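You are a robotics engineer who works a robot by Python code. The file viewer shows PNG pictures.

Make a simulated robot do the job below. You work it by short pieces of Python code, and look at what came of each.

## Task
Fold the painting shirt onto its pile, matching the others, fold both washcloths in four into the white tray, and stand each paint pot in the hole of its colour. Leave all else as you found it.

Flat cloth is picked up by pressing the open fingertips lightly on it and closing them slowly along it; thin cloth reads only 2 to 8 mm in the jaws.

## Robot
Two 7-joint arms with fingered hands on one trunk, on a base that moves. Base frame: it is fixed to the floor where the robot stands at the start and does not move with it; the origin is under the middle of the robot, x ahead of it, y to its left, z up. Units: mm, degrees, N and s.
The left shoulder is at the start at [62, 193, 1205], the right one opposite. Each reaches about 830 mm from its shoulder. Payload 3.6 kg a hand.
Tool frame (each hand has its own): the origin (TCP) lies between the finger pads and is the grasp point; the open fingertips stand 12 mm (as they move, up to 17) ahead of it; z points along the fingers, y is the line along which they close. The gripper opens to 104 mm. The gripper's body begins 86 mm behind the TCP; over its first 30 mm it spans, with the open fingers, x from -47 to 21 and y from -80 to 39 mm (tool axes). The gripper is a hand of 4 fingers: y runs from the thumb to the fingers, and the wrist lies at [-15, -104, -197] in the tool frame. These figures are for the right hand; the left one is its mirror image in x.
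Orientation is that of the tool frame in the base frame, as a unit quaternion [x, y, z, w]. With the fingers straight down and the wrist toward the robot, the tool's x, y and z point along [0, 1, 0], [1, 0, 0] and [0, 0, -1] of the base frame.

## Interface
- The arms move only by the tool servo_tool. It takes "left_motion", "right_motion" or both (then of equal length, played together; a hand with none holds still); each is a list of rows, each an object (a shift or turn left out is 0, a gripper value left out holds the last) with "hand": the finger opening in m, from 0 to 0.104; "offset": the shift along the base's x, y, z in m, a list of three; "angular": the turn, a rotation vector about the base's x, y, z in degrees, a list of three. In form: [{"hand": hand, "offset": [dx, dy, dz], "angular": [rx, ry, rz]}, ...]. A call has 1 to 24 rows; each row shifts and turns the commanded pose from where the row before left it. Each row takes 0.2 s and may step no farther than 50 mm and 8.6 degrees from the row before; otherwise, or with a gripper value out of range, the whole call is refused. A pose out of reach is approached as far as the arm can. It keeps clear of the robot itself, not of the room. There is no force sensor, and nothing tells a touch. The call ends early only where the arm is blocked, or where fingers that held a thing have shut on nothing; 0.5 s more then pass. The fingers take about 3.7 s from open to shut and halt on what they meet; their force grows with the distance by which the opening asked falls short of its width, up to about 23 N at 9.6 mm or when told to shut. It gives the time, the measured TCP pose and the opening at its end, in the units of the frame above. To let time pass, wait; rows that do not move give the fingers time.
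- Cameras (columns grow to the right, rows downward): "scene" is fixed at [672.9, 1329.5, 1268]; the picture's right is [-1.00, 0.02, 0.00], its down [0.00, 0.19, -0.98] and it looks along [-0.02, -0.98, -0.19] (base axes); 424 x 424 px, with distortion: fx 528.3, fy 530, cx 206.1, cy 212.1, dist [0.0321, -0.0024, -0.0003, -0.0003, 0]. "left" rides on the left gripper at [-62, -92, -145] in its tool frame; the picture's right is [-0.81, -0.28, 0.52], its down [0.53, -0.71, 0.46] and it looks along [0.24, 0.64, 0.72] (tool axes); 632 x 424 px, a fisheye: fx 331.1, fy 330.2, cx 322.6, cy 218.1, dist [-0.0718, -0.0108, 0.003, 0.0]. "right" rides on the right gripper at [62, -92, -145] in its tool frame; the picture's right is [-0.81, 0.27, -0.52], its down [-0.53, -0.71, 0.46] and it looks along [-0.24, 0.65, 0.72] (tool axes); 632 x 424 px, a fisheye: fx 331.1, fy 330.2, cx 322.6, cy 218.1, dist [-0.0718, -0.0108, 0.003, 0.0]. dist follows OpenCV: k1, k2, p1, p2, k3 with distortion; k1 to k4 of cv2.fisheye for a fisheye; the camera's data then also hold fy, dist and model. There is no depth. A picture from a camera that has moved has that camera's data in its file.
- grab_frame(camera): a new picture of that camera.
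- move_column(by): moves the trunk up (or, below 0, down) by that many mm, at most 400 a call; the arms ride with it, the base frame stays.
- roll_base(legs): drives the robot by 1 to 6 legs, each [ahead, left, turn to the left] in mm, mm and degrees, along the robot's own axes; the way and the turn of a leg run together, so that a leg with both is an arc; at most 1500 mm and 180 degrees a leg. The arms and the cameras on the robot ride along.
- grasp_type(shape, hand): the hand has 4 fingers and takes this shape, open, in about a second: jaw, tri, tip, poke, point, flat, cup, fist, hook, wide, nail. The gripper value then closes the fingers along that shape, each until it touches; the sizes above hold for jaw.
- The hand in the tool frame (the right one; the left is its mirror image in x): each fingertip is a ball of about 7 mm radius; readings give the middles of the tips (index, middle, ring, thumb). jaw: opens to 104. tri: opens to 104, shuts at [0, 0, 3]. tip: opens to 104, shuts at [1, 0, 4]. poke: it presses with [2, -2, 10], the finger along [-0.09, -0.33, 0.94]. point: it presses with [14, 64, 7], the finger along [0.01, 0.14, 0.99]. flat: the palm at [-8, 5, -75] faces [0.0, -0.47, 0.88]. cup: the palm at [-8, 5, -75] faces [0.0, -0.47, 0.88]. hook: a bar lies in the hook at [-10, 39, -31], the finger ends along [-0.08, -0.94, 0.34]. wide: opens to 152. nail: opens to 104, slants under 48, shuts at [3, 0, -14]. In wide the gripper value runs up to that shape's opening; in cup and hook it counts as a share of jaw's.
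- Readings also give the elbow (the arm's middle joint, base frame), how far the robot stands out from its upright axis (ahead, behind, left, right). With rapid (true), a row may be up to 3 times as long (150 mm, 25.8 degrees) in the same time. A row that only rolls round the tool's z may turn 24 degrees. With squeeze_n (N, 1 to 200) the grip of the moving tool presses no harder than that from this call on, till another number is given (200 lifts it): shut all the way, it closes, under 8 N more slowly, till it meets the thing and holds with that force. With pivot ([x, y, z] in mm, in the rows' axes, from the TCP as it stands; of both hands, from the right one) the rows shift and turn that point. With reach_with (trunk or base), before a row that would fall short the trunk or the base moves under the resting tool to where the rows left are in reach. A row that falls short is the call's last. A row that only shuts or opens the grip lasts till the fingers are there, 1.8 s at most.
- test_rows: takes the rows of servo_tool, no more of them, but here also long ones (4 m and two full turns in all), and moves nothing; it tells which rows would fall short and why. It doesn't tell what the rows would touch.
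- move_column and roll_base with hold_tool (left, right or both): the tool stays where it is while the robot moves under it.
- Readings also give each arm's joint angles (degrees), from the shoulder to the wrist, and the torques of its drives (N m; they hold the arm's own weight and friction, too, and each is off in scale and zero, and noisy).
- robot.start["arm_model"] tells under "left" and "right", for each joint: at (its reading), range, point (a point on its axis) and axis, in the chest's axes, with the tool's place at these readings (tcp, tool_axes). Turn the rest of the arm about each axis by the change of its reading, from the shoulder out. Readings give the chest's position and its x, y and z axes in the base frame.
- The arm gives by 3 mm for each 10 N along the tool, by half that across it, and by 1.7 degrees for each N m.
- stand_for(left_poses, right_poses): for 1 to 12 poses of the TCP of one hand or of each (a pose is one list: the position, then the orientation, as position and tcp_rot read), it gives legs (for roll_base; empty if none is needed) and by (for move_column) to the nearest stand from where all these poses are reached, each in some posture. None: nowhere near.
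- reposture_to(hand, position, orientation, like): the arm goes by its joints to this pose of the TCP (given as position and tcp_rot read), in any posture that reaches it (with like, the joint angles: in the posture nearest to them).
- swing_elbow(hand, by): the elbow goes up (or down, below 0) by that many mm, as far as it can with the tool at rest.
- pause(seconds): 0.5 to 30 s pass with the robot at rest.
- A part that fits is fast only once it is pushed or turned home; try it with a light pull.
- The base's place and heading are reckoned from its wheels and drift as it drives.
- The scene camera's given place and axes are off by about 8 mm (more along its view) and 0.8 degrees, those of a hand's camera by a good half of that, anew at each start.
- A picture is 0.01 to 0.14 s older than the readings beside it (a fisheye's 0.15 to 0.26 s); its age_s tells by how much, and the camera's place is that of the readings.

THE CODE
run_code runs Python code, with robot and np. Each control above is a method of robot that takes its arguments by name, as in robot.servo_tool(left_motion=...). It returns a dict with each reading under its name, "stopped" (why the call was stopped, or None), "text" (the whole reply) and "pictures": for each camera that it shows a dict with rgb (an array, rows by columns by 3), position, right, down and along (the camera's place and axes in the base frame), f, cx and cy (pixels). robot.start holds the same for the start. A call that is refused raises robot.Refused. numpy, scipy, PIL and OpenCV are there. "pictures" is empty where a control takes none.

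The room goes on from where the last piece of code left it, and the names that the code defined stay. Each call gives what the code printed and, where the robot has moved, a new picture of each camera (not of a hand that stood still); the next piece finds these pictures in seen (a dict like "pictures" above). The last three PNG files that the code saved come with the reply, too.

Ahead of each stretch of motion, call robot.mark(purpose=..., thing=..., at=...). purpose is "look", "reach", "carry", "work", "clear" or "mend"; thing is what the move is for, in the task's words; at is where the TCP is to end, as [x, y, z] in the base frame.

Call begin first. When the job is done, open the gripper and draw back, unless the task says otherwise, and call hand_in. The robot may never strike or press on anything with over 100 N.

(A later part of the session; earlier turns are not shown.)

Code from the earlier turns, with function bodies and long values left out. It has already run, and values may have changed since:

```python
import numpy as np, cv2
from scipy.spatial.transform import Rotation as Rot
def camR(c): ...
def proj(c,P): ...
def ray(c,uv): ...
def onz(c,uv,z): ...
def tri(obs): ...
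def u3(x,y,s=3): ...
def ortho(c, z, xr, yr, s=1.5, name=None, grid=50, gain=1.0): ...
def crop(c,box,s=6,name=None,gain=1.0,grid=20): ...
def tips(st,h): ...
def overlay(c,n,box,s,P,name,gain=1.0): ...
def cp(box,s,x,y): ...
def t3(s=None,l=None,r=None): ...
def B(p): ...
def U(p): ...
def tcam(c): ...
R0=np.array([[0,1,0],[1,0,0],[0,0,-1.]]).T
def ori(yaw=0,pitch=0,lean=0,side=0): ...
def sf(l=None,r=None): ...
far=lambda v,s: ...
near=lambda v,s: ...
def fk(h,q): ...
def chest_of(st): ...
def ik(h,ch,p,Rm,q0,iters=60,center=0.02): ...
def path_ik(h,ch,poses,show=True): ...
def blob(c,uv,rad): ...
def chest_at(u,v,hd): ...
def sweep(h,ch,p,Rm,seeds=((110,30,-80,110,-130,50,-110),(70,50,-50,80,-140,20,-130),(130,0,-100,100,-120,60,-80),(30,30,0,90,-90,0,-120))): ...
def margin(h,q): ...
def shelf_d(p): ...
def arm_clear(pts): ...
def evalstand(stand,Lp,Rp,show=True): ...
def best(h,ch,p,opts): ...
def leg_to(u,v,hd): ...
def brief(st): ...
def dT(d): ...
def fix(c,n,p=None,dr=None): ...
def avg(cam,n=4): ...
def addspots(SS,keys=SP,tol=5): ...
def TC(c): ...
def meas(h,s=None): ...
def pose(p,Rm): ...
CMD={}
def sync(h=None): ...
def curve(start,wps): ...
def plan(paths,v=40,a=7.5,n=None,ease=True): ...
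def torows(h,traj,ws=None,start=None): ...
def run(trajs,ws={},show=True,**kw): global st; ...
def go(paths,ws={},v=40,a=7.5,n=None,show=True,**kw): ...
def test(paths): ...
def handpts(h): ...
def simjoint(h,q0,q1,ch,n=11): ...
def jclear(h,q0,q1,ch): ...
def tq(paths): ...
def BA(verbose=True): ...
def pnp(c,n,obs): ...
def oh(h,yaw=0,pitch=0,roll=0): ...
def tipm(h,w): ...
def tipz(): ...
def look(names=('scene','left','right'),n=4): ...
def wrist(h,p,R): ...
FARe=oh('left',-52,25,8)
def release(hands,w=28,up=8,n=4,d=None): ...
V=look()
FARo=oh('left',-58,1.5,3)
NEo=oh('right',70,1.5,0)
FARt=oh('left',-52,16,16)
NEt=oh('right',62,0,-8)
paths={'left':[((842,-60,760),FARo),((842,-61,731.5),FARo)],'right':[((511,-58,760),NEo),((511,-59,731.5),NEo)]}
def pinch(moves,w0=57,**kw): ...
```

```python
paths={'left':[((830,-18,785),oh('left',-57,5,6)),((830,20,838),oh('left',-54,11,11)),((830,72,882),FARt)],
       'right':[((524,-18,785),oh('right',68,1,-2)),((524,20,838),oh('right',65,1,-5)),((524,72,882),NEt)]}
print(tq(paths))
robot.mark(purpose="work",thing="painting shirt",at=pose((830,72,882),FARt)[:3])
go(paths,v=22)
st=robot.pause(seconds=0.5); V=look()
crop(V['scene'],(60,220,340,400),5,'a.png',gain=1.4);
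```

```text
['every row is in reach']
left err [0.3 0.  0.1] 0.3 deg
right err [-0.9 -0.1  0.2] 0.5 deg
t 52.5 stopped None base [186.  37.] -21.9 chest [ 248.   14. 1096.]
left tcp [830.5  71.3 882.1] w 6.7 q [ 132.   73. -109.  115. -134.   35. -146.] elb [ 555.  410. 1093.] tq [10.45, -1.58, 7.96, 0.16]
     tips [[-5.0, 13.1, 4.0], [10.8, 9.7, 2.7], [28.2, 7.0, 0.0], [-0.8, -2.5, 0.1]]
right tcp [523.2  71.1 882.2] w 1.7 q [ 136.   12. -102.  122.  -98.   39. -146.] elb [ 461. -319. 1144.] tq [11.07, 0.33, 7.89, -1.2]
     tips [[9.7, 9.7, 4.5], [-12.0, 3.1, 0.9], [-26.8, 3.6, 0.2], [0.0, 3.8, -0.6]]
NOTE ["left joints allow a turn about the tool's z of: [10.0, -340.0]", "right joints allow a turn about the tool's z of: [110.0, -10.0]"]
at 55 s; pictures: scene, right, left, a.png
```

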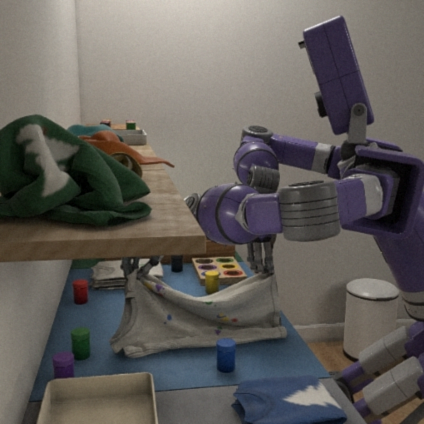

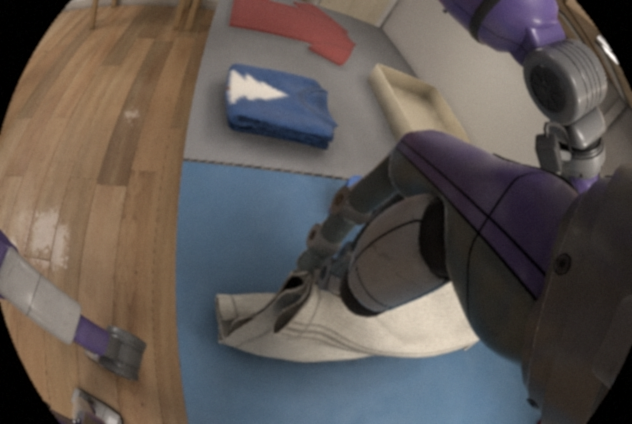

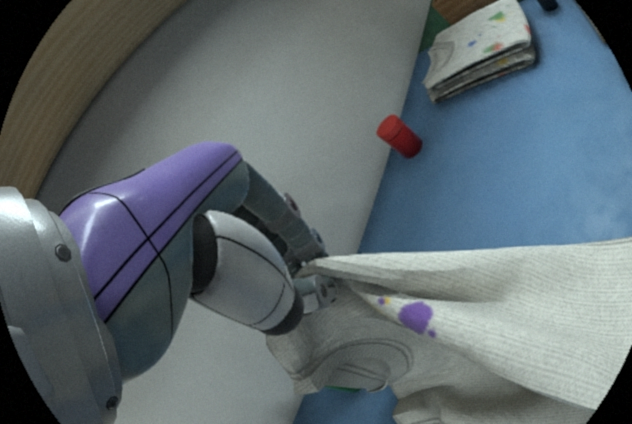

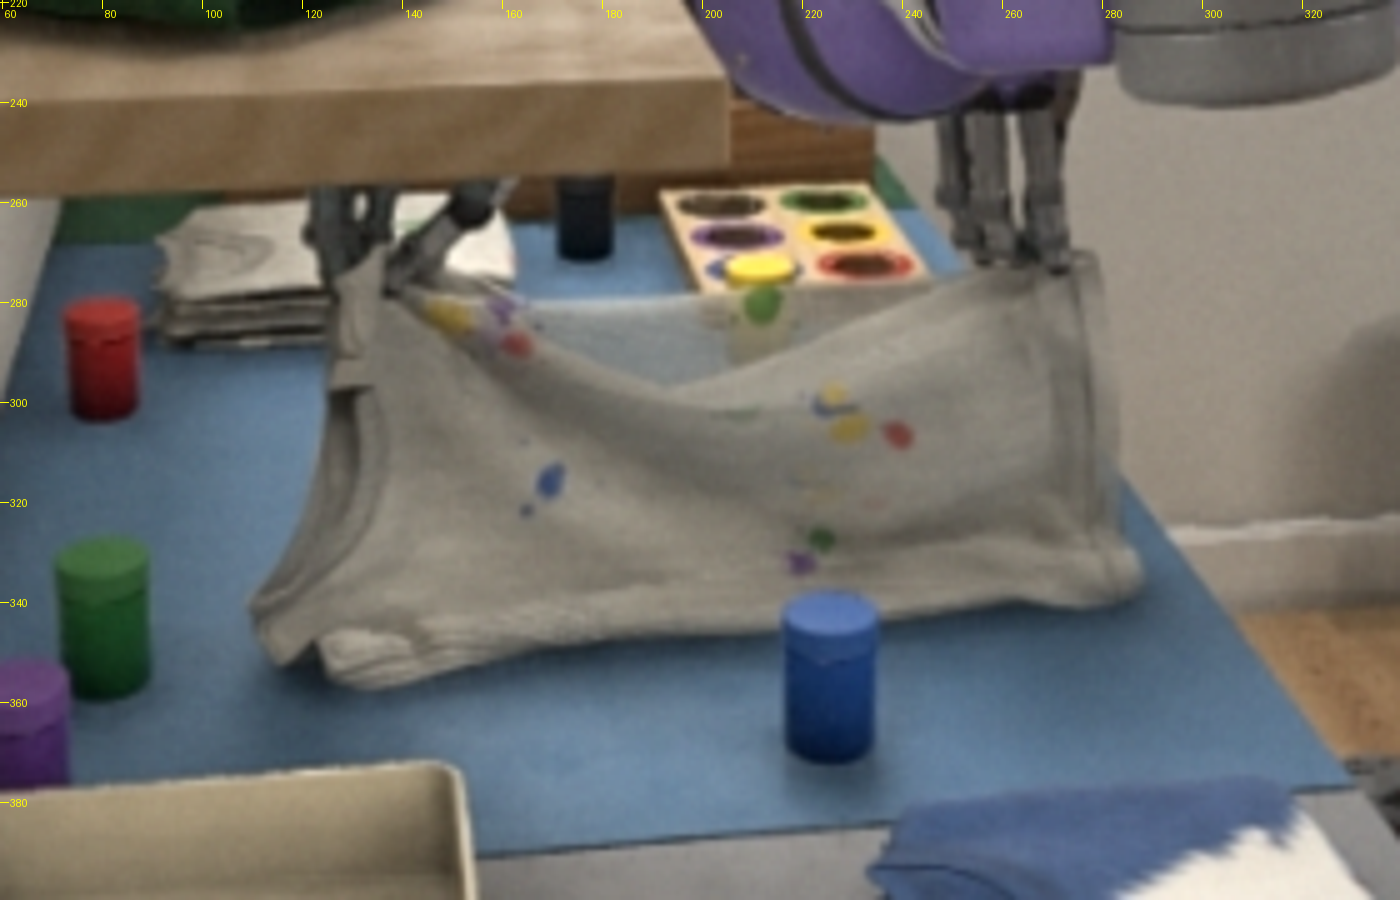

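```python
V=look(n=2); o=robot.grab_frame(camera='scene'); print(o['text'])
crop(V['scene'],(60,220,340,400),5,'a.png',gain=1.4);
crop(V['right'],(180,180,520,424),4,'b.png',gain=1.3);
crop(V['left'],(230,180,632,424),3,'c.png',gain=1.2);
```

```text
taken
at 55 s; pictures: a.png, b.png, c.png
```

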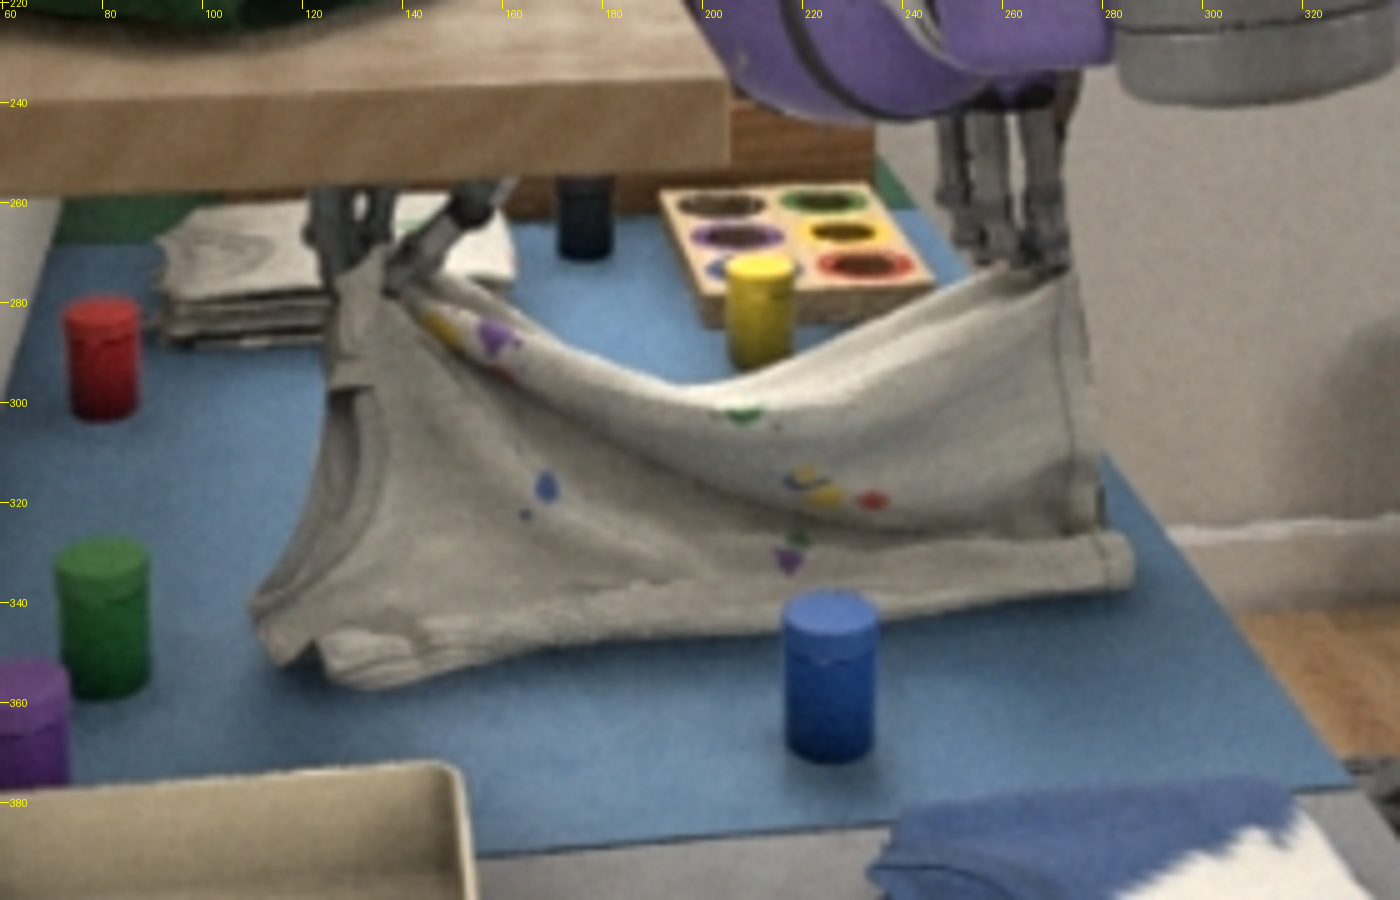

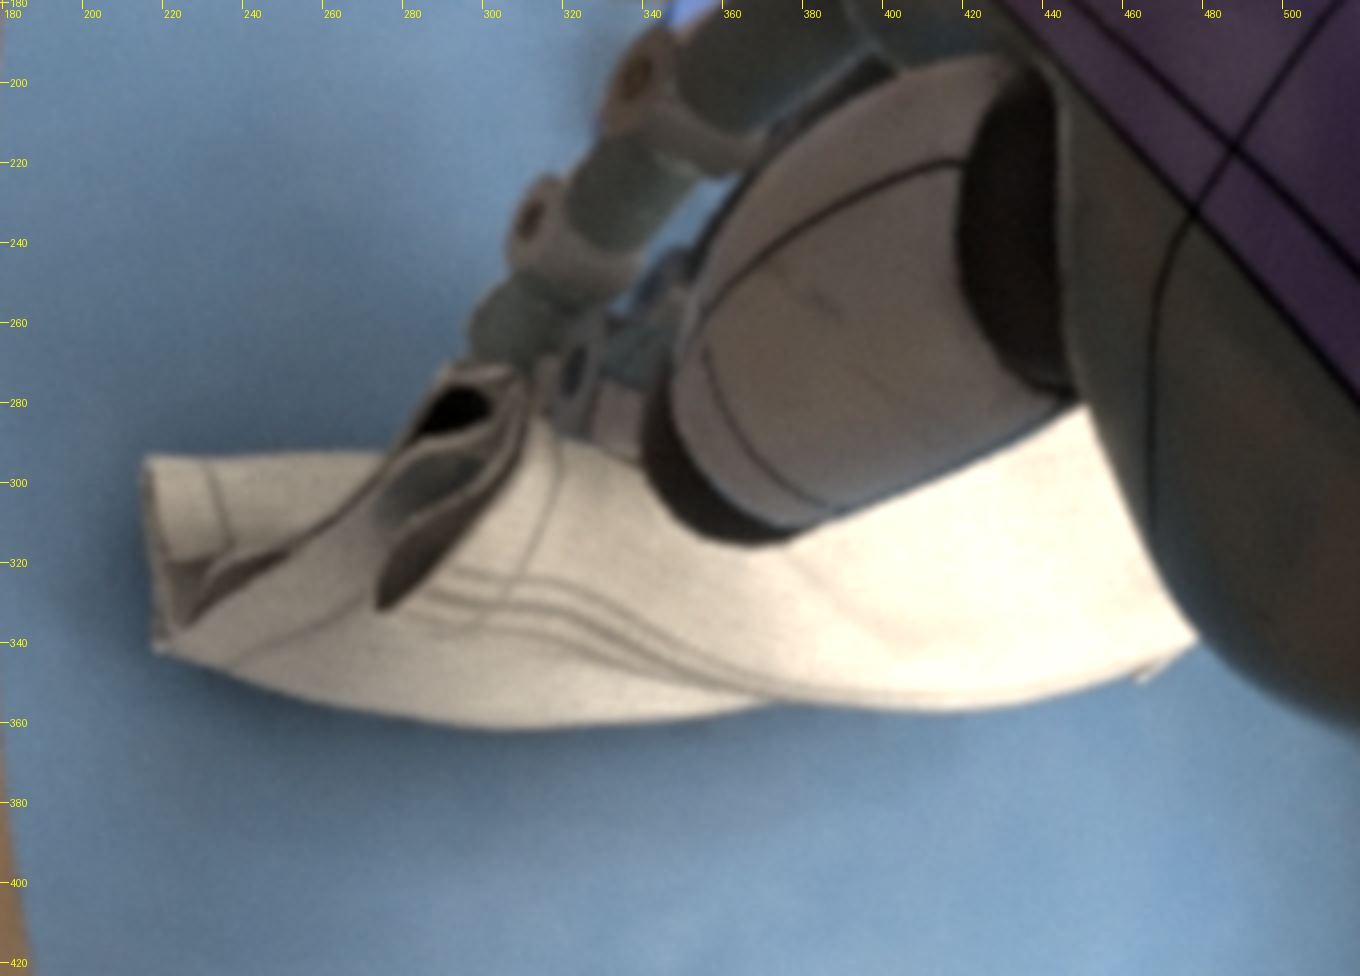

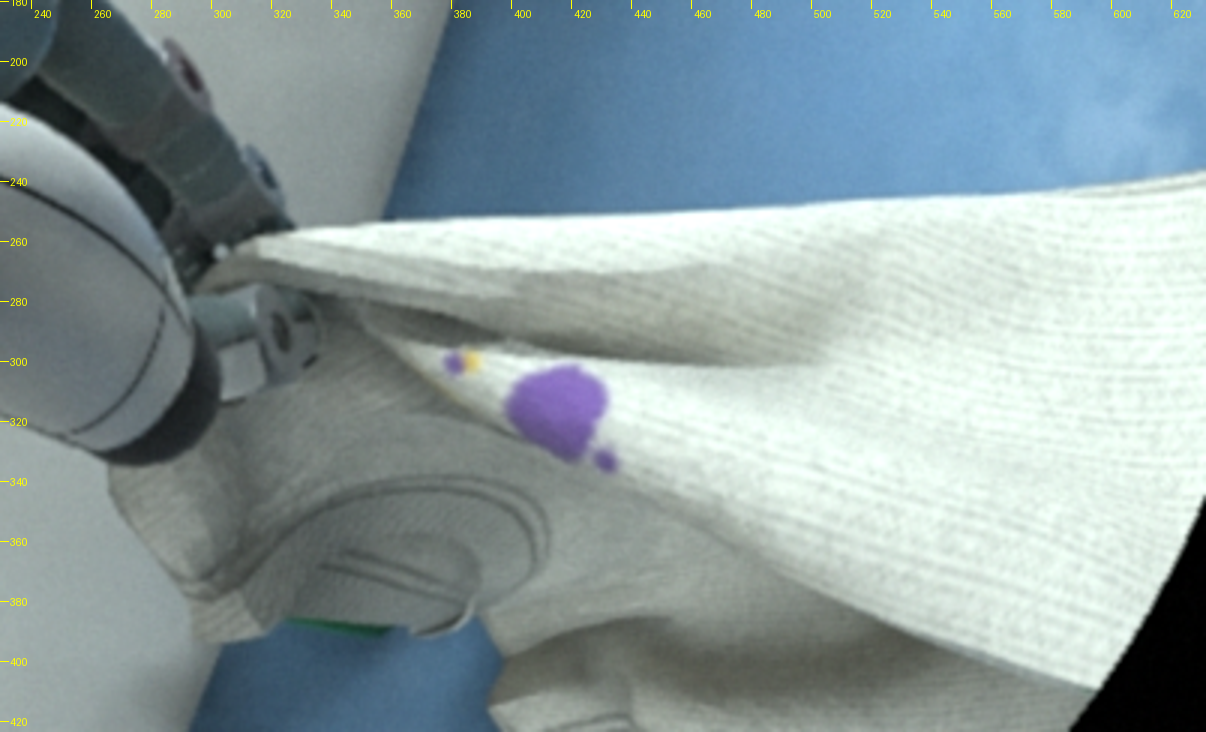

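```python
FARe=oh('left',-60,-12,8); NEe=oh('right',72,18,0)
paths={'left':[((834,62,888),FARt),((836,24,858),oh('left',-54,10,14)),((838,-14,820),oh('left',-56,3,12)),((838,-44,780),oh('left',-58,-5,10)),((838,-60,746),FARe)],
       'right':[((517,60,888),NEt),((518,18,858),oh('right',65,4,-6)),((519,-22,820),oh('right',68,9,-4)),((519,-54,780),oh('right',70,14,-2)),((519,-72,745),NEe)]}
print(tq(paths))
robot.mark(purpose="work",thing="painting shirt",at=pose((838,-60,746),FARe)[:3])
go(paths,v=22)
st=robot.pause(seconds=0.5); V=look(n=1)
crop(V['scene'],(60,220,340,400),5,'a.png',gain=1.4);
```

```text
['every row is in reach']
left err [0.6 2.1 4.4] 0.9 deg
right err [-1.3 -0.5  0.2] 0.2 deg
t 57.8 stopped None base [186.  37.] -21.9 chest [ 248.   14. 1095.]
left tcp [838.8 -58.6 750.4] w 6.5 q [ 129.   30. -123.   74.  -89.   37. -172.] elb [ 649.  203. 1093.] tq [17.73, -0.48, 6.15, -1.43]
     tips [[-5.0, 13.1, 4.0], [10.8, 9.7, 2.7], [28.2, 7.0, 0.0], [-0.8, -2.5, 0.1]]
right tcp [517.8 -73.3 745.2] w 1.1 q [ 132.   33. -140.  120. -122.   -8. -168.] elb [ 388. -415. 1103.] tq [11.94, -0.14, 6.24, 0.85]
     tips [[9.0, 5.2, 3.4], [-10.8, 4.0, 1.1], [-26.8, 3.6, 0.4], [-1.1, 4.7, -1.7]]
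NOTE ['left hand out of reach, approached as far as the arm can: row 11 (row 11: joint 7 at its end (1 is at the shoulder); short by 4.0 mm and 1.0 degrees)', "left joints allow a turn about the tool's z of: [0.0, -120.0]", "right joints allow a turn about the tool's z of: [60.0, 0.0]"]
at 59 s; pictures: scene, right, left, a.png
```

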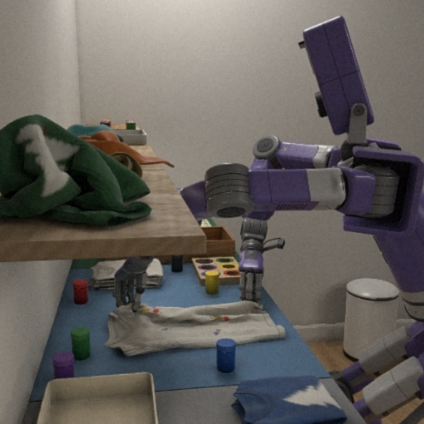

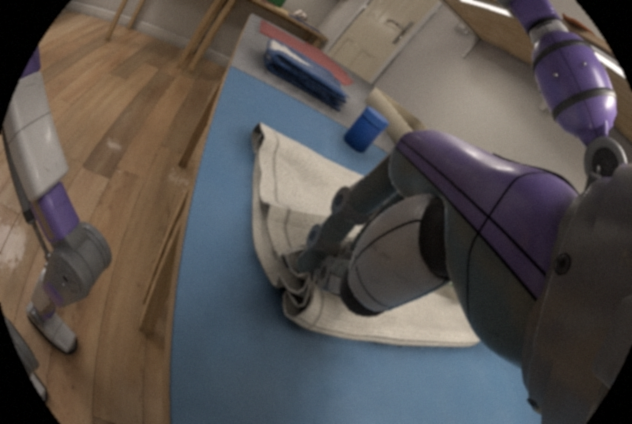

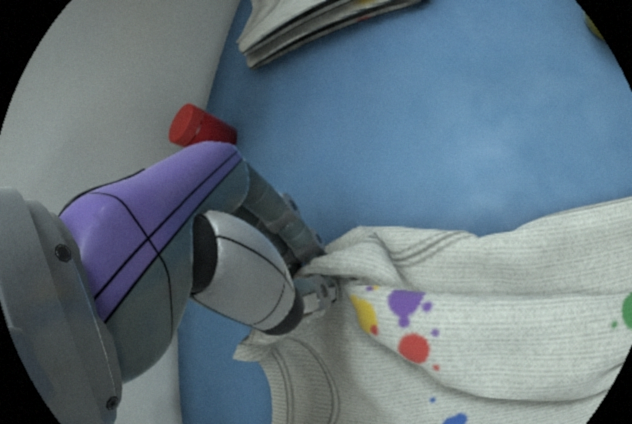

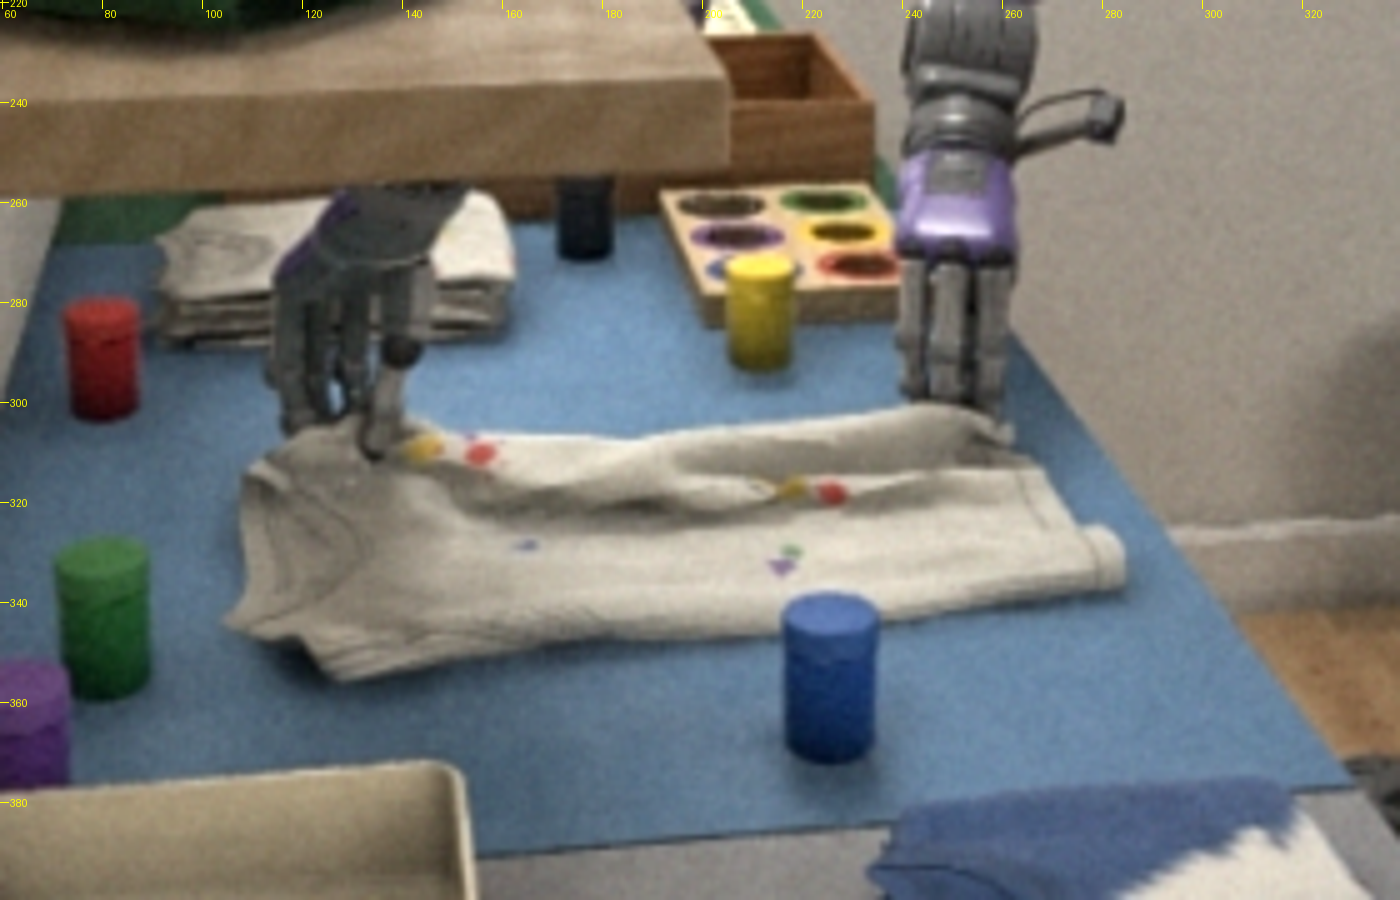

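```python
sync('left')
robot.mark(purpose="clear",thing="painting shirt",at=pose((835,-58,790),FARe)[:3])
release(['left','right'],30,8,5)
oL=oh('left',-12,0,0); oR=oh('right',12,0,0)
paths={'left':[((832,-52,800),oh('left',-52,-6,6)),((700,150,860),oL)],'right':[((520,-75,795),oh('right',66,12,0)),((640,-120,870),oR)]}
print(tq(paths))
robot.mark(purpose="reach",thing="painting shirt",at=pose((700,150,860),oL)[:3])
go(paths,{'left':58,'right':58},v=36)
st=robot.pause(seconds=0.5); V=look(n=2)
crop(V['scene'],(60,220,340,400),5,'a.png',gain=1.4);
ortho(TC(V['left']),732,(420,1000),(-300,300),2,'b.png');
ortho(TC(V['right']),732,(420,1000),(-300,300),2,'c.png',gain=1.3);
```

```text
['every row is in reach']
left err [-0.2  0.1 -0.1] 0.2 deg
right err [-1.  -0.8  0.7] 0.3 deg
t 64.1 stopped None base [186.  37.] -21.9 chest [ 248.   14. 1096.]
left tcp [699.9 149.3 859.9] w 56.0 q [ 146.   86. -120.  139. -130.   69. -109.] elb [ 498.  455. 1090.] tq [6.06, -4.0, 6.49, 0.24]
     tips [[-5.5, 36.5, 4.2], [11.3, 36.4, 3.9], [27.8, 36.1, -0.3], [0.1, -36.9, 3.9]]
right tcp [ 639.2 -121.6  870.7] w 56.4 q [ 135.   31. -106.  120. -122.   57. -112.] elb [ 397. -402. 1134.] tq [12.49, -0.63, 7.86, -0.97]
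     tips [[5.4, 36.2, 4.1], [-10.5, 36.4, 3.6], [-28.2, 35.8, 1.3], [0.1, -37.4, 3.0]]
NOTE ["left joints allow a turn about the tool's z of: [40.0, -310.0]", "right joints allow a turn about the tool's z of: [330.0, -30.0]"]
at 65 s; pictures: scene, right, left, a.png, b.png, c.png
```

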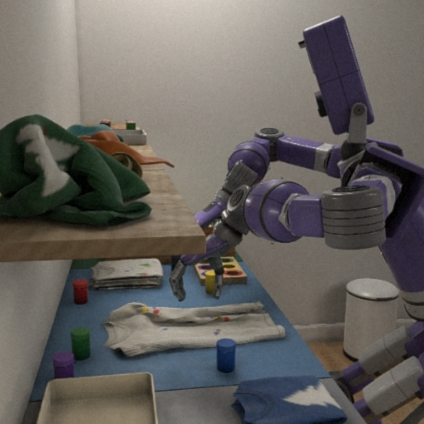

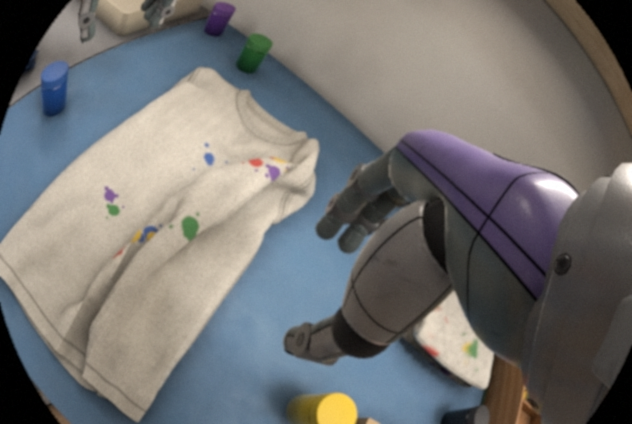

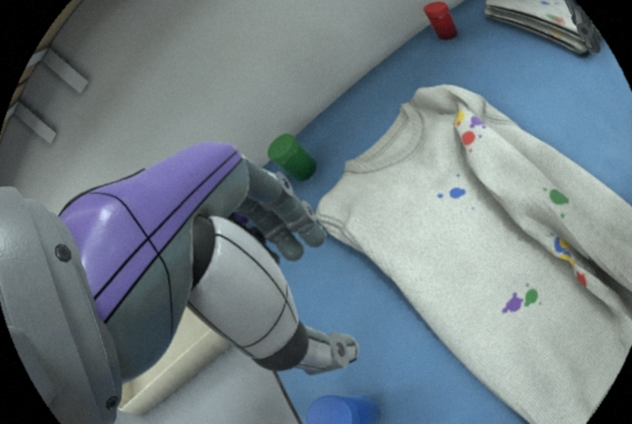

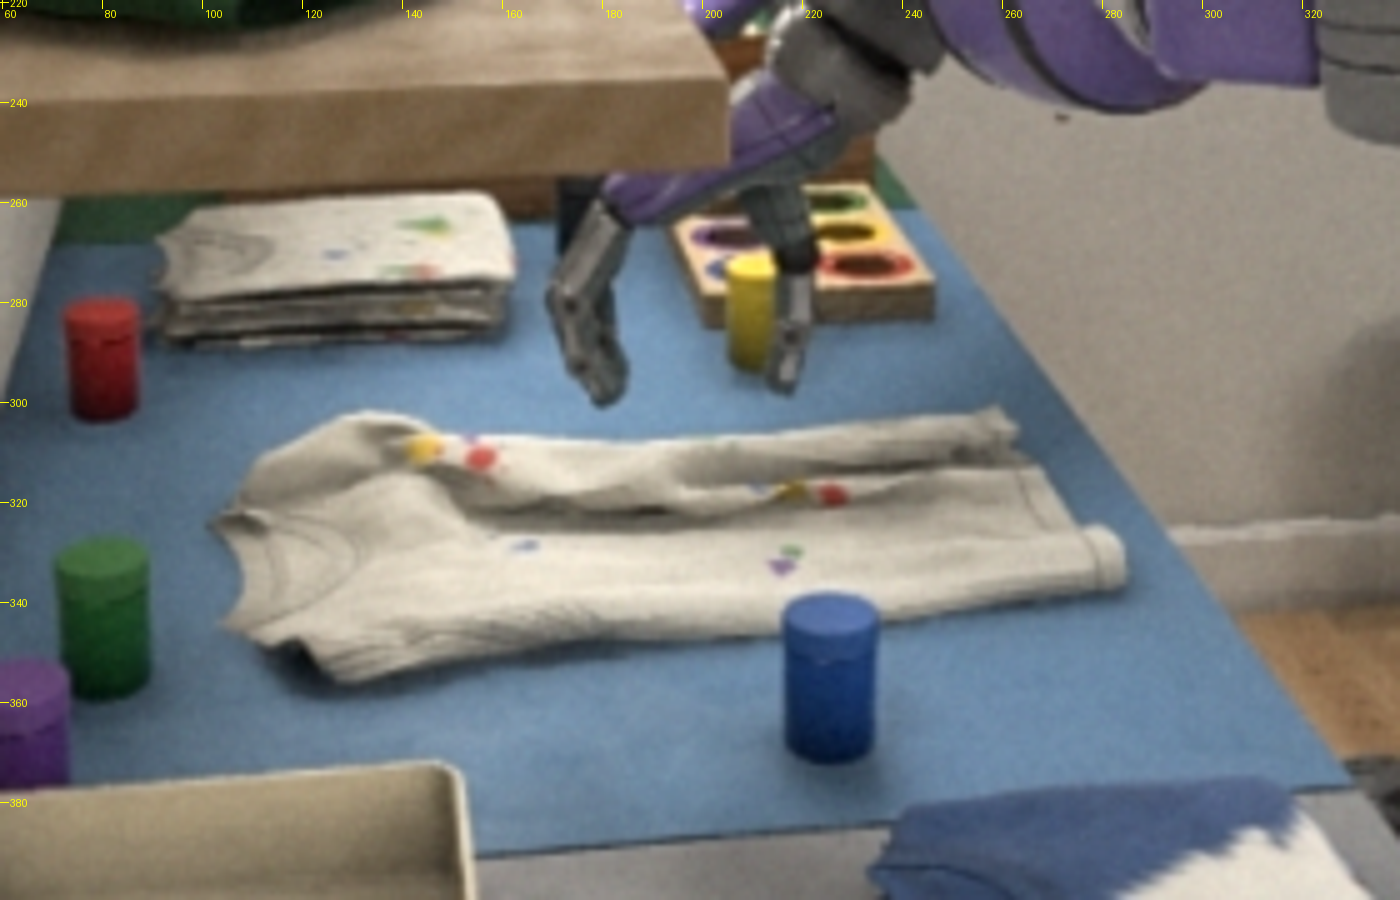

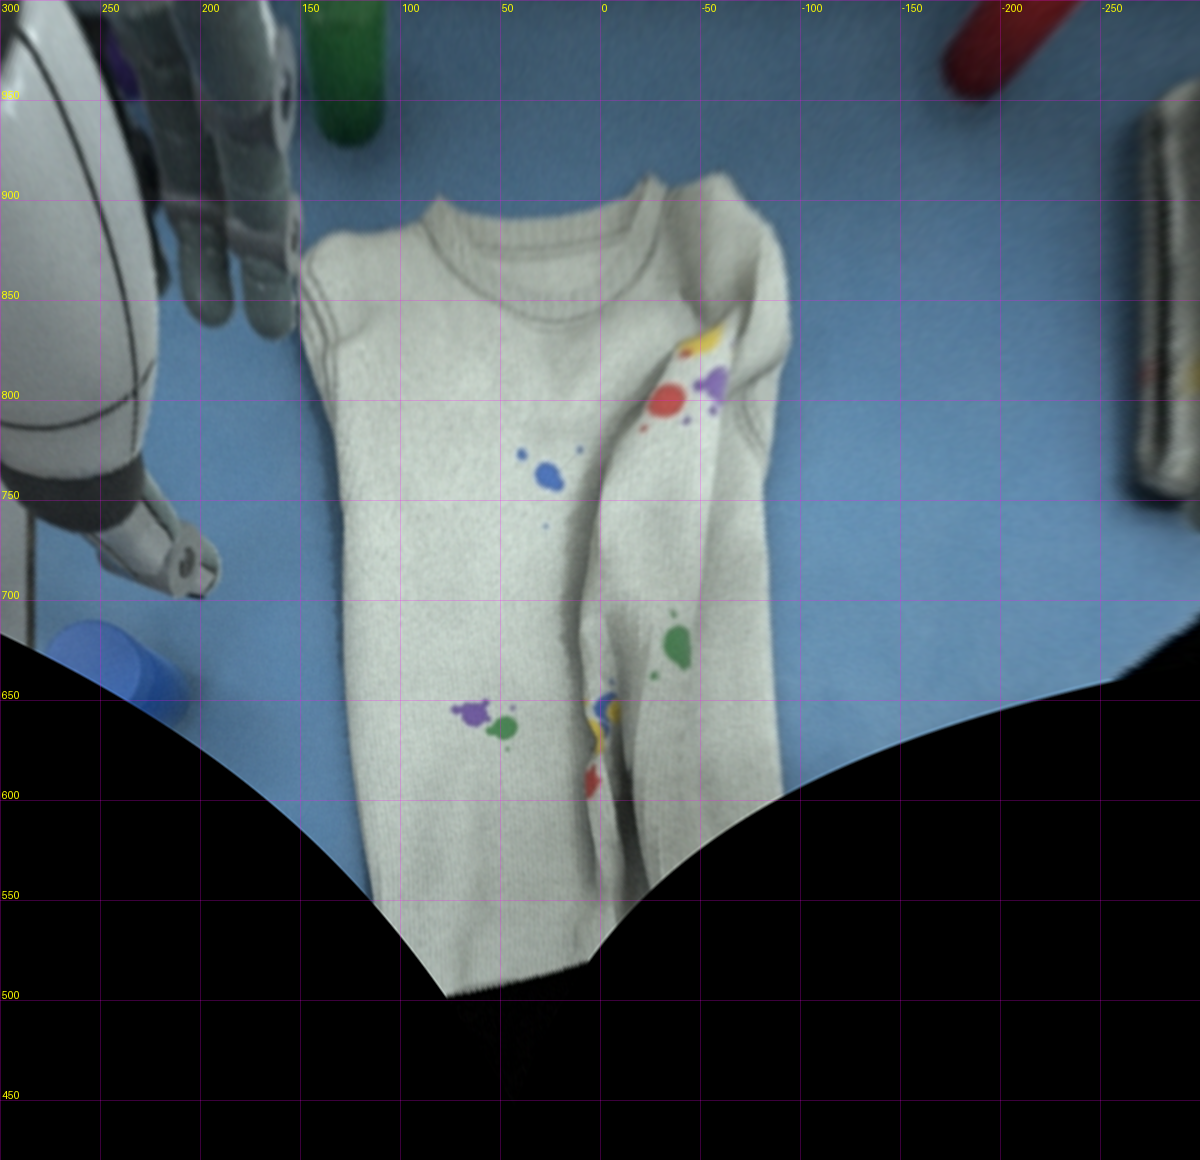

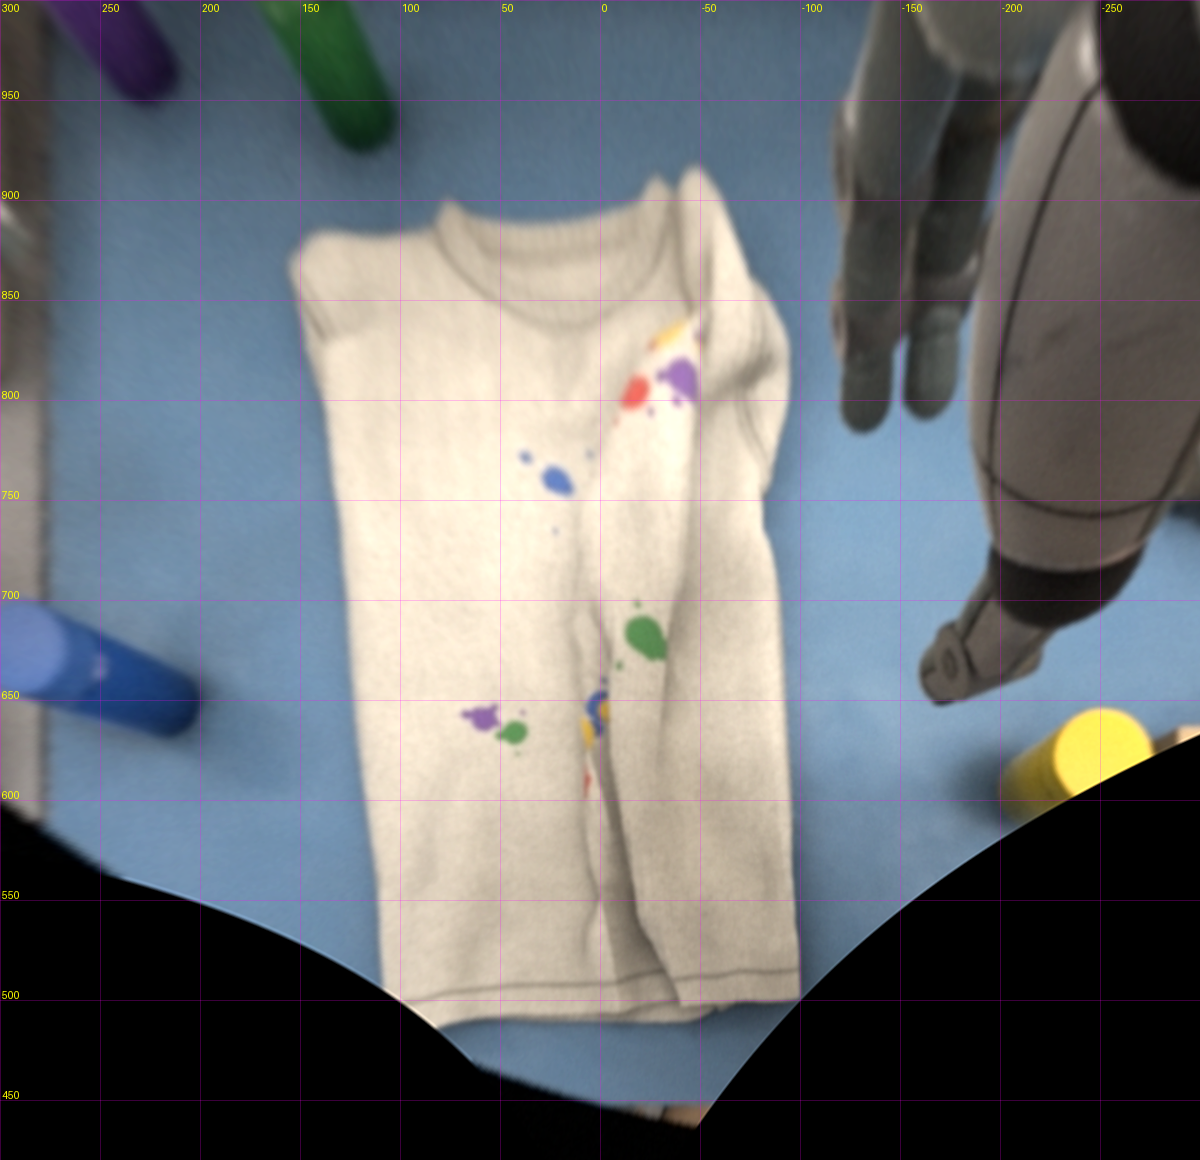

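```python
def PP(v,s):
    h='left' if s>0 else 'right'
    return [((510,v,733),oh(h,-s*35,1,0)),((540,v,950),oh(h,-s*35,0,0)),((500,v,1150),oh(h,-s*35,15,0)),((680,v,960),oh(h,-s*35,10,0)),((880,v,745),oh(h,-s*30,10,0))]
for s in [(140,5,0),(110,5,0),(170,5,0)]:
    print(s); evalstand(s,PP(88,1),PP(-75,-1))
```

```text
(140, 5, 0)
   left (510, 88, 733) m 4 [  33.   33.  -29.  140. -157.   81. -166.] elb [248. 358. 818.] ez 806..1033 shelf 405
   left (540, 88, 950) m 1 [  84.   33.  -29.  143. -117.  112. -141.] elb [449. 356. 934.] ez 934..1227 shelf 319
   left (500, 88, 1150) m 8 [ 126.   40.  -28.  136.  -88.  107. -124.] elb [ 472.  386. 1123.] ez 1112..1213 shelf 310
   left (680, 88, 960) m 25 [ 114.   51.  -68.  119. -114.   65. -146.] elb [ 441.  423. 1060.] ez 897..1238 shelf 206
   left (880, 88, 745) none
   right (510, -75, 733) m 4 [  89.   56.  -94.  140. -160.   62. -119.] elb [ 387. -432.  975.] ez 805..1034 shelf 405
   right (540, -75, 950) m 2 [ 165.   52. -120.  142. -104.   52. -118.] elb [ 392. -419. 1215.] ez 934..1230 shelf 319
   right (500, -75, 1150) m 8 [ 158.   59.  -67.  136.  -79.   77. -126.] elb [ 370. -441. 1201.] ez 1113..1216 shelf 416
   right (680, -75, 960) m 25 [ 142.   52. -102.  119. -109.   48. -137.] elb [ 431. -416. 1147.] ez 897..1239 shelf 206
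   right (880, -75, 745) none
(110, 5, 0)
   left (510, 88, 733) m 9 [  43.   38.  -35.  135. -153.   77. -161.] elb [259. 377. 837.] ez 811..1078 shelf 405
   left (540, 88, 950) m 8 [  88.   37.  -34.  136. -117.  105. -143.] elb [420. 371. 953.] ez 921..1231 shelf 319
   left (500, 88, 1150) m 12 [ 127.   44.  -35.  132.  -91.  100. -129.] elb [ 429.  402. 1125.] ez 1092..1213 shelf 353
   left (680, 88, 960) m 28 [ 138.   50.  -99.  112. -106.   48. -144.] elb [ 412.  417. 1137.] ez 916..1260 shelf 206
   left (880, 88, 745) none
   right (510, -75, 733) m 9 [  91.   55.  -92.  135. -154.   59. -123.] elb [ 365. -427.  977.] ez 810..1079 shelf 405
   right (540, -75, 950) m 8 [ 160.   52. -116.  136. -103.   52. -124.] elb [ 374. -417. 1203.] ez 921..1234 shelf 319
   right (500, -75, 1150) m 12 [ 157.   58.  -71.  132.  -82.   75. -130.] elb [ 347. -437. 1198.] ez 1092..1215 shelf 429
   right (680, -75, 960) m 29 [ 138.   49.  -99.  112. -107.   48. -143.] elb [ 414. -406. 1138.] ez 916..1261 shelf 206
   right (880, -75, 745) none
(170, 5, 0)
   left (510, 88, 733) none
   left (540, 88, 950) none
   left (500, 88, 1150) m 4 [ 129.   38.  -25.  140.  -83.  109. -117.] elb [ 503.  382. 1135.] ez 1126..1215 shelf 279
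   left (680, 88, 960) m 18 [  88.   40.  -36.  126. -123.   88. -153.] elb [473. 384. 960.] ez 880..1229 shelf 206
   left (880, 88, 745) m 19 [ 123.   22. -126.   64.  -96.   12. -153.] elb [ 552.  295. 1066.] ez 962..1098 shelf 181
   right (510, -75, 733) none
   right (540, -75, 950) none
   right (500, -75, 1150) m 4 [ 165.   60.  -69.  140.  -74.   76. -123.] elb [ 380. -446. 1212.] ez 1127..1211 shelf 406
   right (680, -75, 960) m 18 [ 150.   53. -111.  126. -111.   46. -130.] elb [ 445. -422. 1170.] ez 880..1231 shelf 206
   right (880, -75, 745) m 20 [ 123.   22. -126.   64.  -96.   12. -152.] elb [ 553. -283. 1066.] ez 962..1099 shelf 181
at 65 s; pictures: none, as the robot has not moved
```

```python
def chest_at(u,v,hd,dz=-120):
    f=dz/-120.; Rz=Rot.from_euler('z',hd,degrees=True).as_matrix()
    return np.array([u,v,1213-117*f])+Rz@np.array([44+24*f,0,0]), Rz@Rot.from_euler('y',24.9+8.5*f,degrees=True).as_matrix()
def PP(v,s):
    h='left' if s>0 else 'right'
    return [((515,v,733),oh(h,-s*30,1,0)),((610,v,950),oh(h,-s*30,0,0)),((520,v,1130),oh(h,-s*30,0,0)),((620,v,980),oh(h,-s*30,5,0)),((835,v,745),oh(h,-s*25,10,0)),((835,v,733),oh(h,-s*25,0,0))]
for s in [(170,5,0,-60),(150,5,0,-60),(150,5,0,-90)]:
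    print(s); evalstand(s,PP(88,1),[])
```

```text
(170, 5, 0, -60)
   left (515, 88, 733) none
   left (610, 88, 950) m 10 [  71.   34.  -33.  134. -132.  102. -148.] elb [441. 357. 961.] ez 918..1331 shelf 255
   left (520, 88, 1130) m 6 [ 120.   42.  -42.  138.  -88.  106. -118.] elb [ 489.  391. 1170.] ez 1155..1292 shelf 294
   left (620, 88, 980) m 9 [  70.   30.  -27.  135. -134.  105. -151.] elb [446. 341. 954.] ez 916..1316 shelf 260
   left (835, 88, 745) m 28 [  96.   29.  -94.   70. -136.   27. -138.] elb [ 506.  325. 1030.] ez 940..1117 shelf 215
   left (835, 88, 733) m 24 [ 109.   20. -118.   60. -104.   24. -148.] elb [ 538.  281. 1078.] ez 971..1121 shelf 184
(150, 5, 0, -60)
   left (515, 88, 733) none
   left (610, 88, 950) m 14 [  73.   33.  -34.  130. -132.  100. -150.] elb [427. 354. 965.] ez 912..1319 shelf 255
   left (520, 88, 1130) m 9 [ 119.   42.  -44.  135.  -90.  105. -121.] elb [ 469.  391. 1166.] ez 1136..1302 shelf 314
   left (620, 88, 980) m 13 [  74.   33.  -31.  131. -132.   99. -150.] elb [432. 356. 973.] ez 921..1320 shelf 260
   left (835, 88, 745) m 36 [ 105.   24. -111.   63. -128.   18. -132.] elb [ 508.  301. 1063.] ez 958..1114 shelf 209
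   left (835, 88, 733) m 11 [ 108.   16. -118.   50.  -91.   23. -161.] elb [ 522.  260. 1072.] ez 1000..1105 shelf 188
(150, 5, 0, -90)
   left (515, 88, 733) none
   left (610, 88, 950) m 13 [  84.   38.  -39.  131. -125.   99. -143.] elb [449. 374. 977.] ez 916..1283 shelf 255
   left (520, 88, 1130) m 13 [ 132.   44.  -50.  131.  -84.  101. -122.] elb [ 460.  400. 1178.] ez 1138..1269 shelf 323
   left (620, 88, 980) m 12 [  83.   34.  -32.  132. -126.  102. -147.] elb [453. 360. 969.] ez 926..1265 shelf 260
   left (835, 88, 745) m 35 [ 107.   28. -104.   70. -129.   25. -136.] elb [ 507.  321. 1038.] ez 931..1117 shelf 214
   left (835, 88, 733) m 19 [ 117.   18. -125.   59.  -91.   22. -153.] elb [ 531.  271. 1078.] ez 962..1110 shelf 185
at 65 s; pictures: none, as the robot has not moved
```

```python
_sweep=sweep
FS=((110,30,-80,110,50,-50,70),(70,50,-50,80,40,-20,50),(130,0,-100,100,60,-60,100),(60,40,-40,130,20,-80,30),(130,50,-60,130,90,-90,50))
def sweep(h,ch,p,Rm): return _sweep(h,ch,p,Rm,FS)
def PP(v,s):
    h='left' if s>0 else 'right'
    return [((515,v,733),oh(h,-s*30,1,0)),((515,v,733),oh(h,-s*80,1,0)),((480,v,733),oh(h,0,1,0)),((610,v,950),oh(h,-s*80,0,0)),((520,v,1130),oh(h,-s*80,0,0)),((620,v,980),oh(h,-s*80,5,0)),((835,v,745),oh(h,-s*80,10,15)),((835,v,733),oh(h,-s*25,0,0)),((835,v,733),oh(h,-s*80,0,0))]
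for s in [(170,5,0,-60),(160,5,0,-120)]:
    print(s); evalstand(s,PP(88,1),[])
```

```text
(170, 5, 0, -60)
   left (515, 88, 733) m 10 [  6. -10.  -4. 134.   9. -79. -32.] elb [151. 140. 851.] ez 843..1108 shelf 406
   left (515, 88, 733) m 22 [ 28.  29. -21. 122.  55. -81. -45.] elb [267. 339. 866.] ez 831..1144 shelf 338
   left (480, 88, 733) m 6 [ -9. -17. -15. 138. -21. -64.  -3.] elb [ 85.  98. 893.] ez 855..1086 shelf 457
   left (610, 88, 950) m 27 [ 80.  42. -40. 117.  85. -86. -19.] elb [ 448.  392. 1009.] ez 927..1302 shelf 175
   left (520, 88, 1130) m 19 [109.  43. -36. 125. 110. -95.   6.] elb [ 483.  398. 1125.] ez 1073..1279 shelf 291
   left (620, 88, 980) m 29 [ 81.  41. -35. 115.  89. -86. -21.] elb [ 451.  390. 1010.] ez 935..1305 shelf 169
   left (835, 88, 745) m 42 [ 91.  22. -77.  44. 118. -44. -89.] elb [ 512.  290. 1012.] ez 948..1090 shelf 202
   left (835, 88, 733) m 46 [ 95.  23. -88.  60.  61. -37.  22.] elb [ 516.  294. 1024.] ez 918..1121 shelf 198
   left (835, 88, 733) none
(160, 5, 0, -120)
   left (515, 88, 733) none
   left (515, 88, 733) m 14 [ 38.  32. -20. 130.  59. -87. -36.] elb [294. 352. 817.] ez 772..1123 shelf 338
   left (480, 88, 733) none
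   left (610, 88, 950) m 28 [ 98.  44. -45. 116.  94. -85. -15.] elb [ 468.  401. 1002.] ez 916..1234 shelf 175
   left (520, 88, 1130) m 27 [138.  50. -57. 117. 123. -86.   0.] elb [ 454.  419. 1158.] ez 1076..1230 shelf 310
   left (620, 88, 980) m 31 [101.  46. -45. 113.  99. -82. -17.] elb [ 466.  408. 1017.] ez 923..1236 shelf 169
   left (835, 88, 745) m 51 [100.  28. -76.  56. 111. -45. -76.] elb [512. 321. 976.] ez 887..1045 shelf 208
   left (835, 88, 733) m 50 [108.  27. -93.  69.  64. -41.  27.] elb [ 524.  315. 1005.] ez 864..1108 shelf 201
   left (835, 88, 733) none
at 65 s; pictures: none, as the robot has not moved
```

```python
def PP(v,s):
    h='left' if s>0 else 'right'
    O=lambda y,p,l: ori(0,0,l)@R0.T@oh(h,-s*y,p,0)
    return [((518,v,733),O(85,1,0)),((580,v,900),O(85,0,0)),((560,v,1100),O(85,0,-5)),((432,v,1140),O(85,5,-15)),((432,v,1100),O(85,5,-15)),((640,v,980),O(85,5,0)),((837,v,745),O(85,10,22)),((835,v+70*s,733),O(45,0,0)),((475,v,733),O(40,0,0)),((475,v-20*s,733),O(0,0,0))]
for s in [(150,5,0,-120),(150,5,0,-70),(165,5,0,-70)]:
    print(s); evalstand(s,PP(105,1),[])
```

```text
(150, 5, 0, -120)
   left (518, 105, 733) m 19 [ 42.  37. -22. 125.  67. -85. -41.] elb [302. 375. 835.] ez 775..1124 shelf 328
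   left (580, 105, 900) m 24 [ 83.  45. -36. 120.  91. -88. -23.] elb [428. 405. 952.] ez 879..1241 shelf 199
   left (560, 105, 1100) m 30 [138.  50. -68. 106. 127. -85. -17.] elb [ 446.  420. 1150.] ez 1052..1230 shelf 247
   left (432, 105, 1140) m 22 [124.  49. -36. 122. 136. -91.  12.] elb [ 451.  423. 1110.] ez 1050..1204 shelf 321
   left (432, 105, 1100) m 16 [109.  43. -24. 128. 129. -97.  17.] elb [ 469.  403. 1051.] ez 1009..1194 shelf 306
   left (640, 105, 980) m 41 [116.  51. -65. 103. 112. -74. -33.] elb [ 453.  422. 1070.] ez 940..1242 shelf 139
   left (837, 105, 745) m 48 [ 97.  27. -68.  50. 114. -51. -96.] elb [499. 315. 964.] ez 898..1067 shelf 218
   left (835, 175, 733) m 51 [101.  31. -76.  53.  93. -48. -33.] elb [498. 336. 986.] ez 899..1087 shelf 198
   left (475, 105, 733) none
   left (475, 85, 733) none
(150, 5, 0, -70)
   left (518, 105, 733) m 27 [ 36.  33. -23. 117.  63. -81. -49.] elb [279. 358. 871.] ez 822..1144 shelf 328
   left (580, 105, 900) m 27 [ 71.  42. -35. 117.  84. -87. -29.] elb [404. 395. 969.] ez 892..1258 shelf 199
   left (560, 105, 1100) m 34 [129.  53. -71. 110. 123. -80. -20.] elb [ 433.  428. 1179.] ez 1048..1288 shelf 247
   left (432, 105, 1140) m 17 [104.  45. -26. 127. 127. -96.  13.] elb [ 453.  410. 1097.] ez 1052..1252 shelf 318
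   left (432, 105, 1100) m 12 [  91.   38.  -16.  132.  120. -103.   16.] elb [ 459.  383. 1037.] ez 1014..1237 shelf 309
   left (640, 105, 980) m 41 [104.  50. -62. 103. 107. -72. -36.] elb [ 443.  418. 1086.] ez 949..1282 shelf 139
   left (837, 105, 745) m 28 [  95.   19.  -79.   30.  132.  -51. -113.] elb [ 504.  270. 1010.] ez 971..1054 shelf 210
   left (835, 175, 733) m 36 [ 82.  13. -20.  38.  52. -62. -51.] elb [485. 257. 970.] ez 963..1080 shelf 200
   left (475, 105, 733) m 6 [  7.   4.  -5. 138.  21. -83. -30.] elb [133. 215. 836.] ez 835..1105 shelf 427
   left (475, 85, 733) m 6 [ -2. -14. -17. 138. -22. -71.   0.] elb [ 89. 112. 866.] ez 837..1097 shelf 457
(165, 5, 0, -70)
   left (518, 105, 733) m 24 [ 33.  35. -23. 120.  63. -80. -48.] elb [284. 367. 875.] ez 821..1143 shelf 328
   left (580, 105, 900) m 23 [ 67.  41. -31. 121.  83. -90. -28.] elb [410. 392. 956.] ez 890..1260 shelf 199
   left (560, 105, 1100) m 31 [125.  53. -65. 113. 122. -82. -16.] elb [ 448.  431. 1166.] ez 1046..1284 shelf 247
   left (432, 105, 1140) m 14 [101.  41. -20. 130. 127. -99.  19.] elb [ 479.  395. 1084.] ez 1052..1247 shelf 302
   left (432, 105, 1100) m 9 [  91.   38.  -15.  135.  122. -102.   18.] elb [ 473.  384. 1037.] ez 1014..1232 shelf 303
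   left (640, 105, 980) m 38 [ 99.  50. -57. 106. 105. -74. -33.] elb [ 451.  421. 1074.] ez 945..1283 shelf 139
   left (837, 105, 745) m 40 [  90.   24.  -71.   42.  120.  -49. -105.] elb [503. 298. 997.] ez 943..1076 shelf 213
   left (835, 175, 733) m 46 [ 83.  23. -46.  48.  71. -55. -40.] elb [489. 302. 975.] ez 940..1097 shelf 200
   left (475, 105, 733) m 4 [  4.  -1.  -3. 140.  20. -83. -35.] elb [129. 193. 842.] ez 841..1098 shelf 427
   left (475, 85, 733) m 4 [ -7. -17. -17. 140. -22. -68.  -3.] elb [ 85.  99. 881.] ez 842..1090 shelf 457
at 65 s; pictures: none, as the robot has not moved
```

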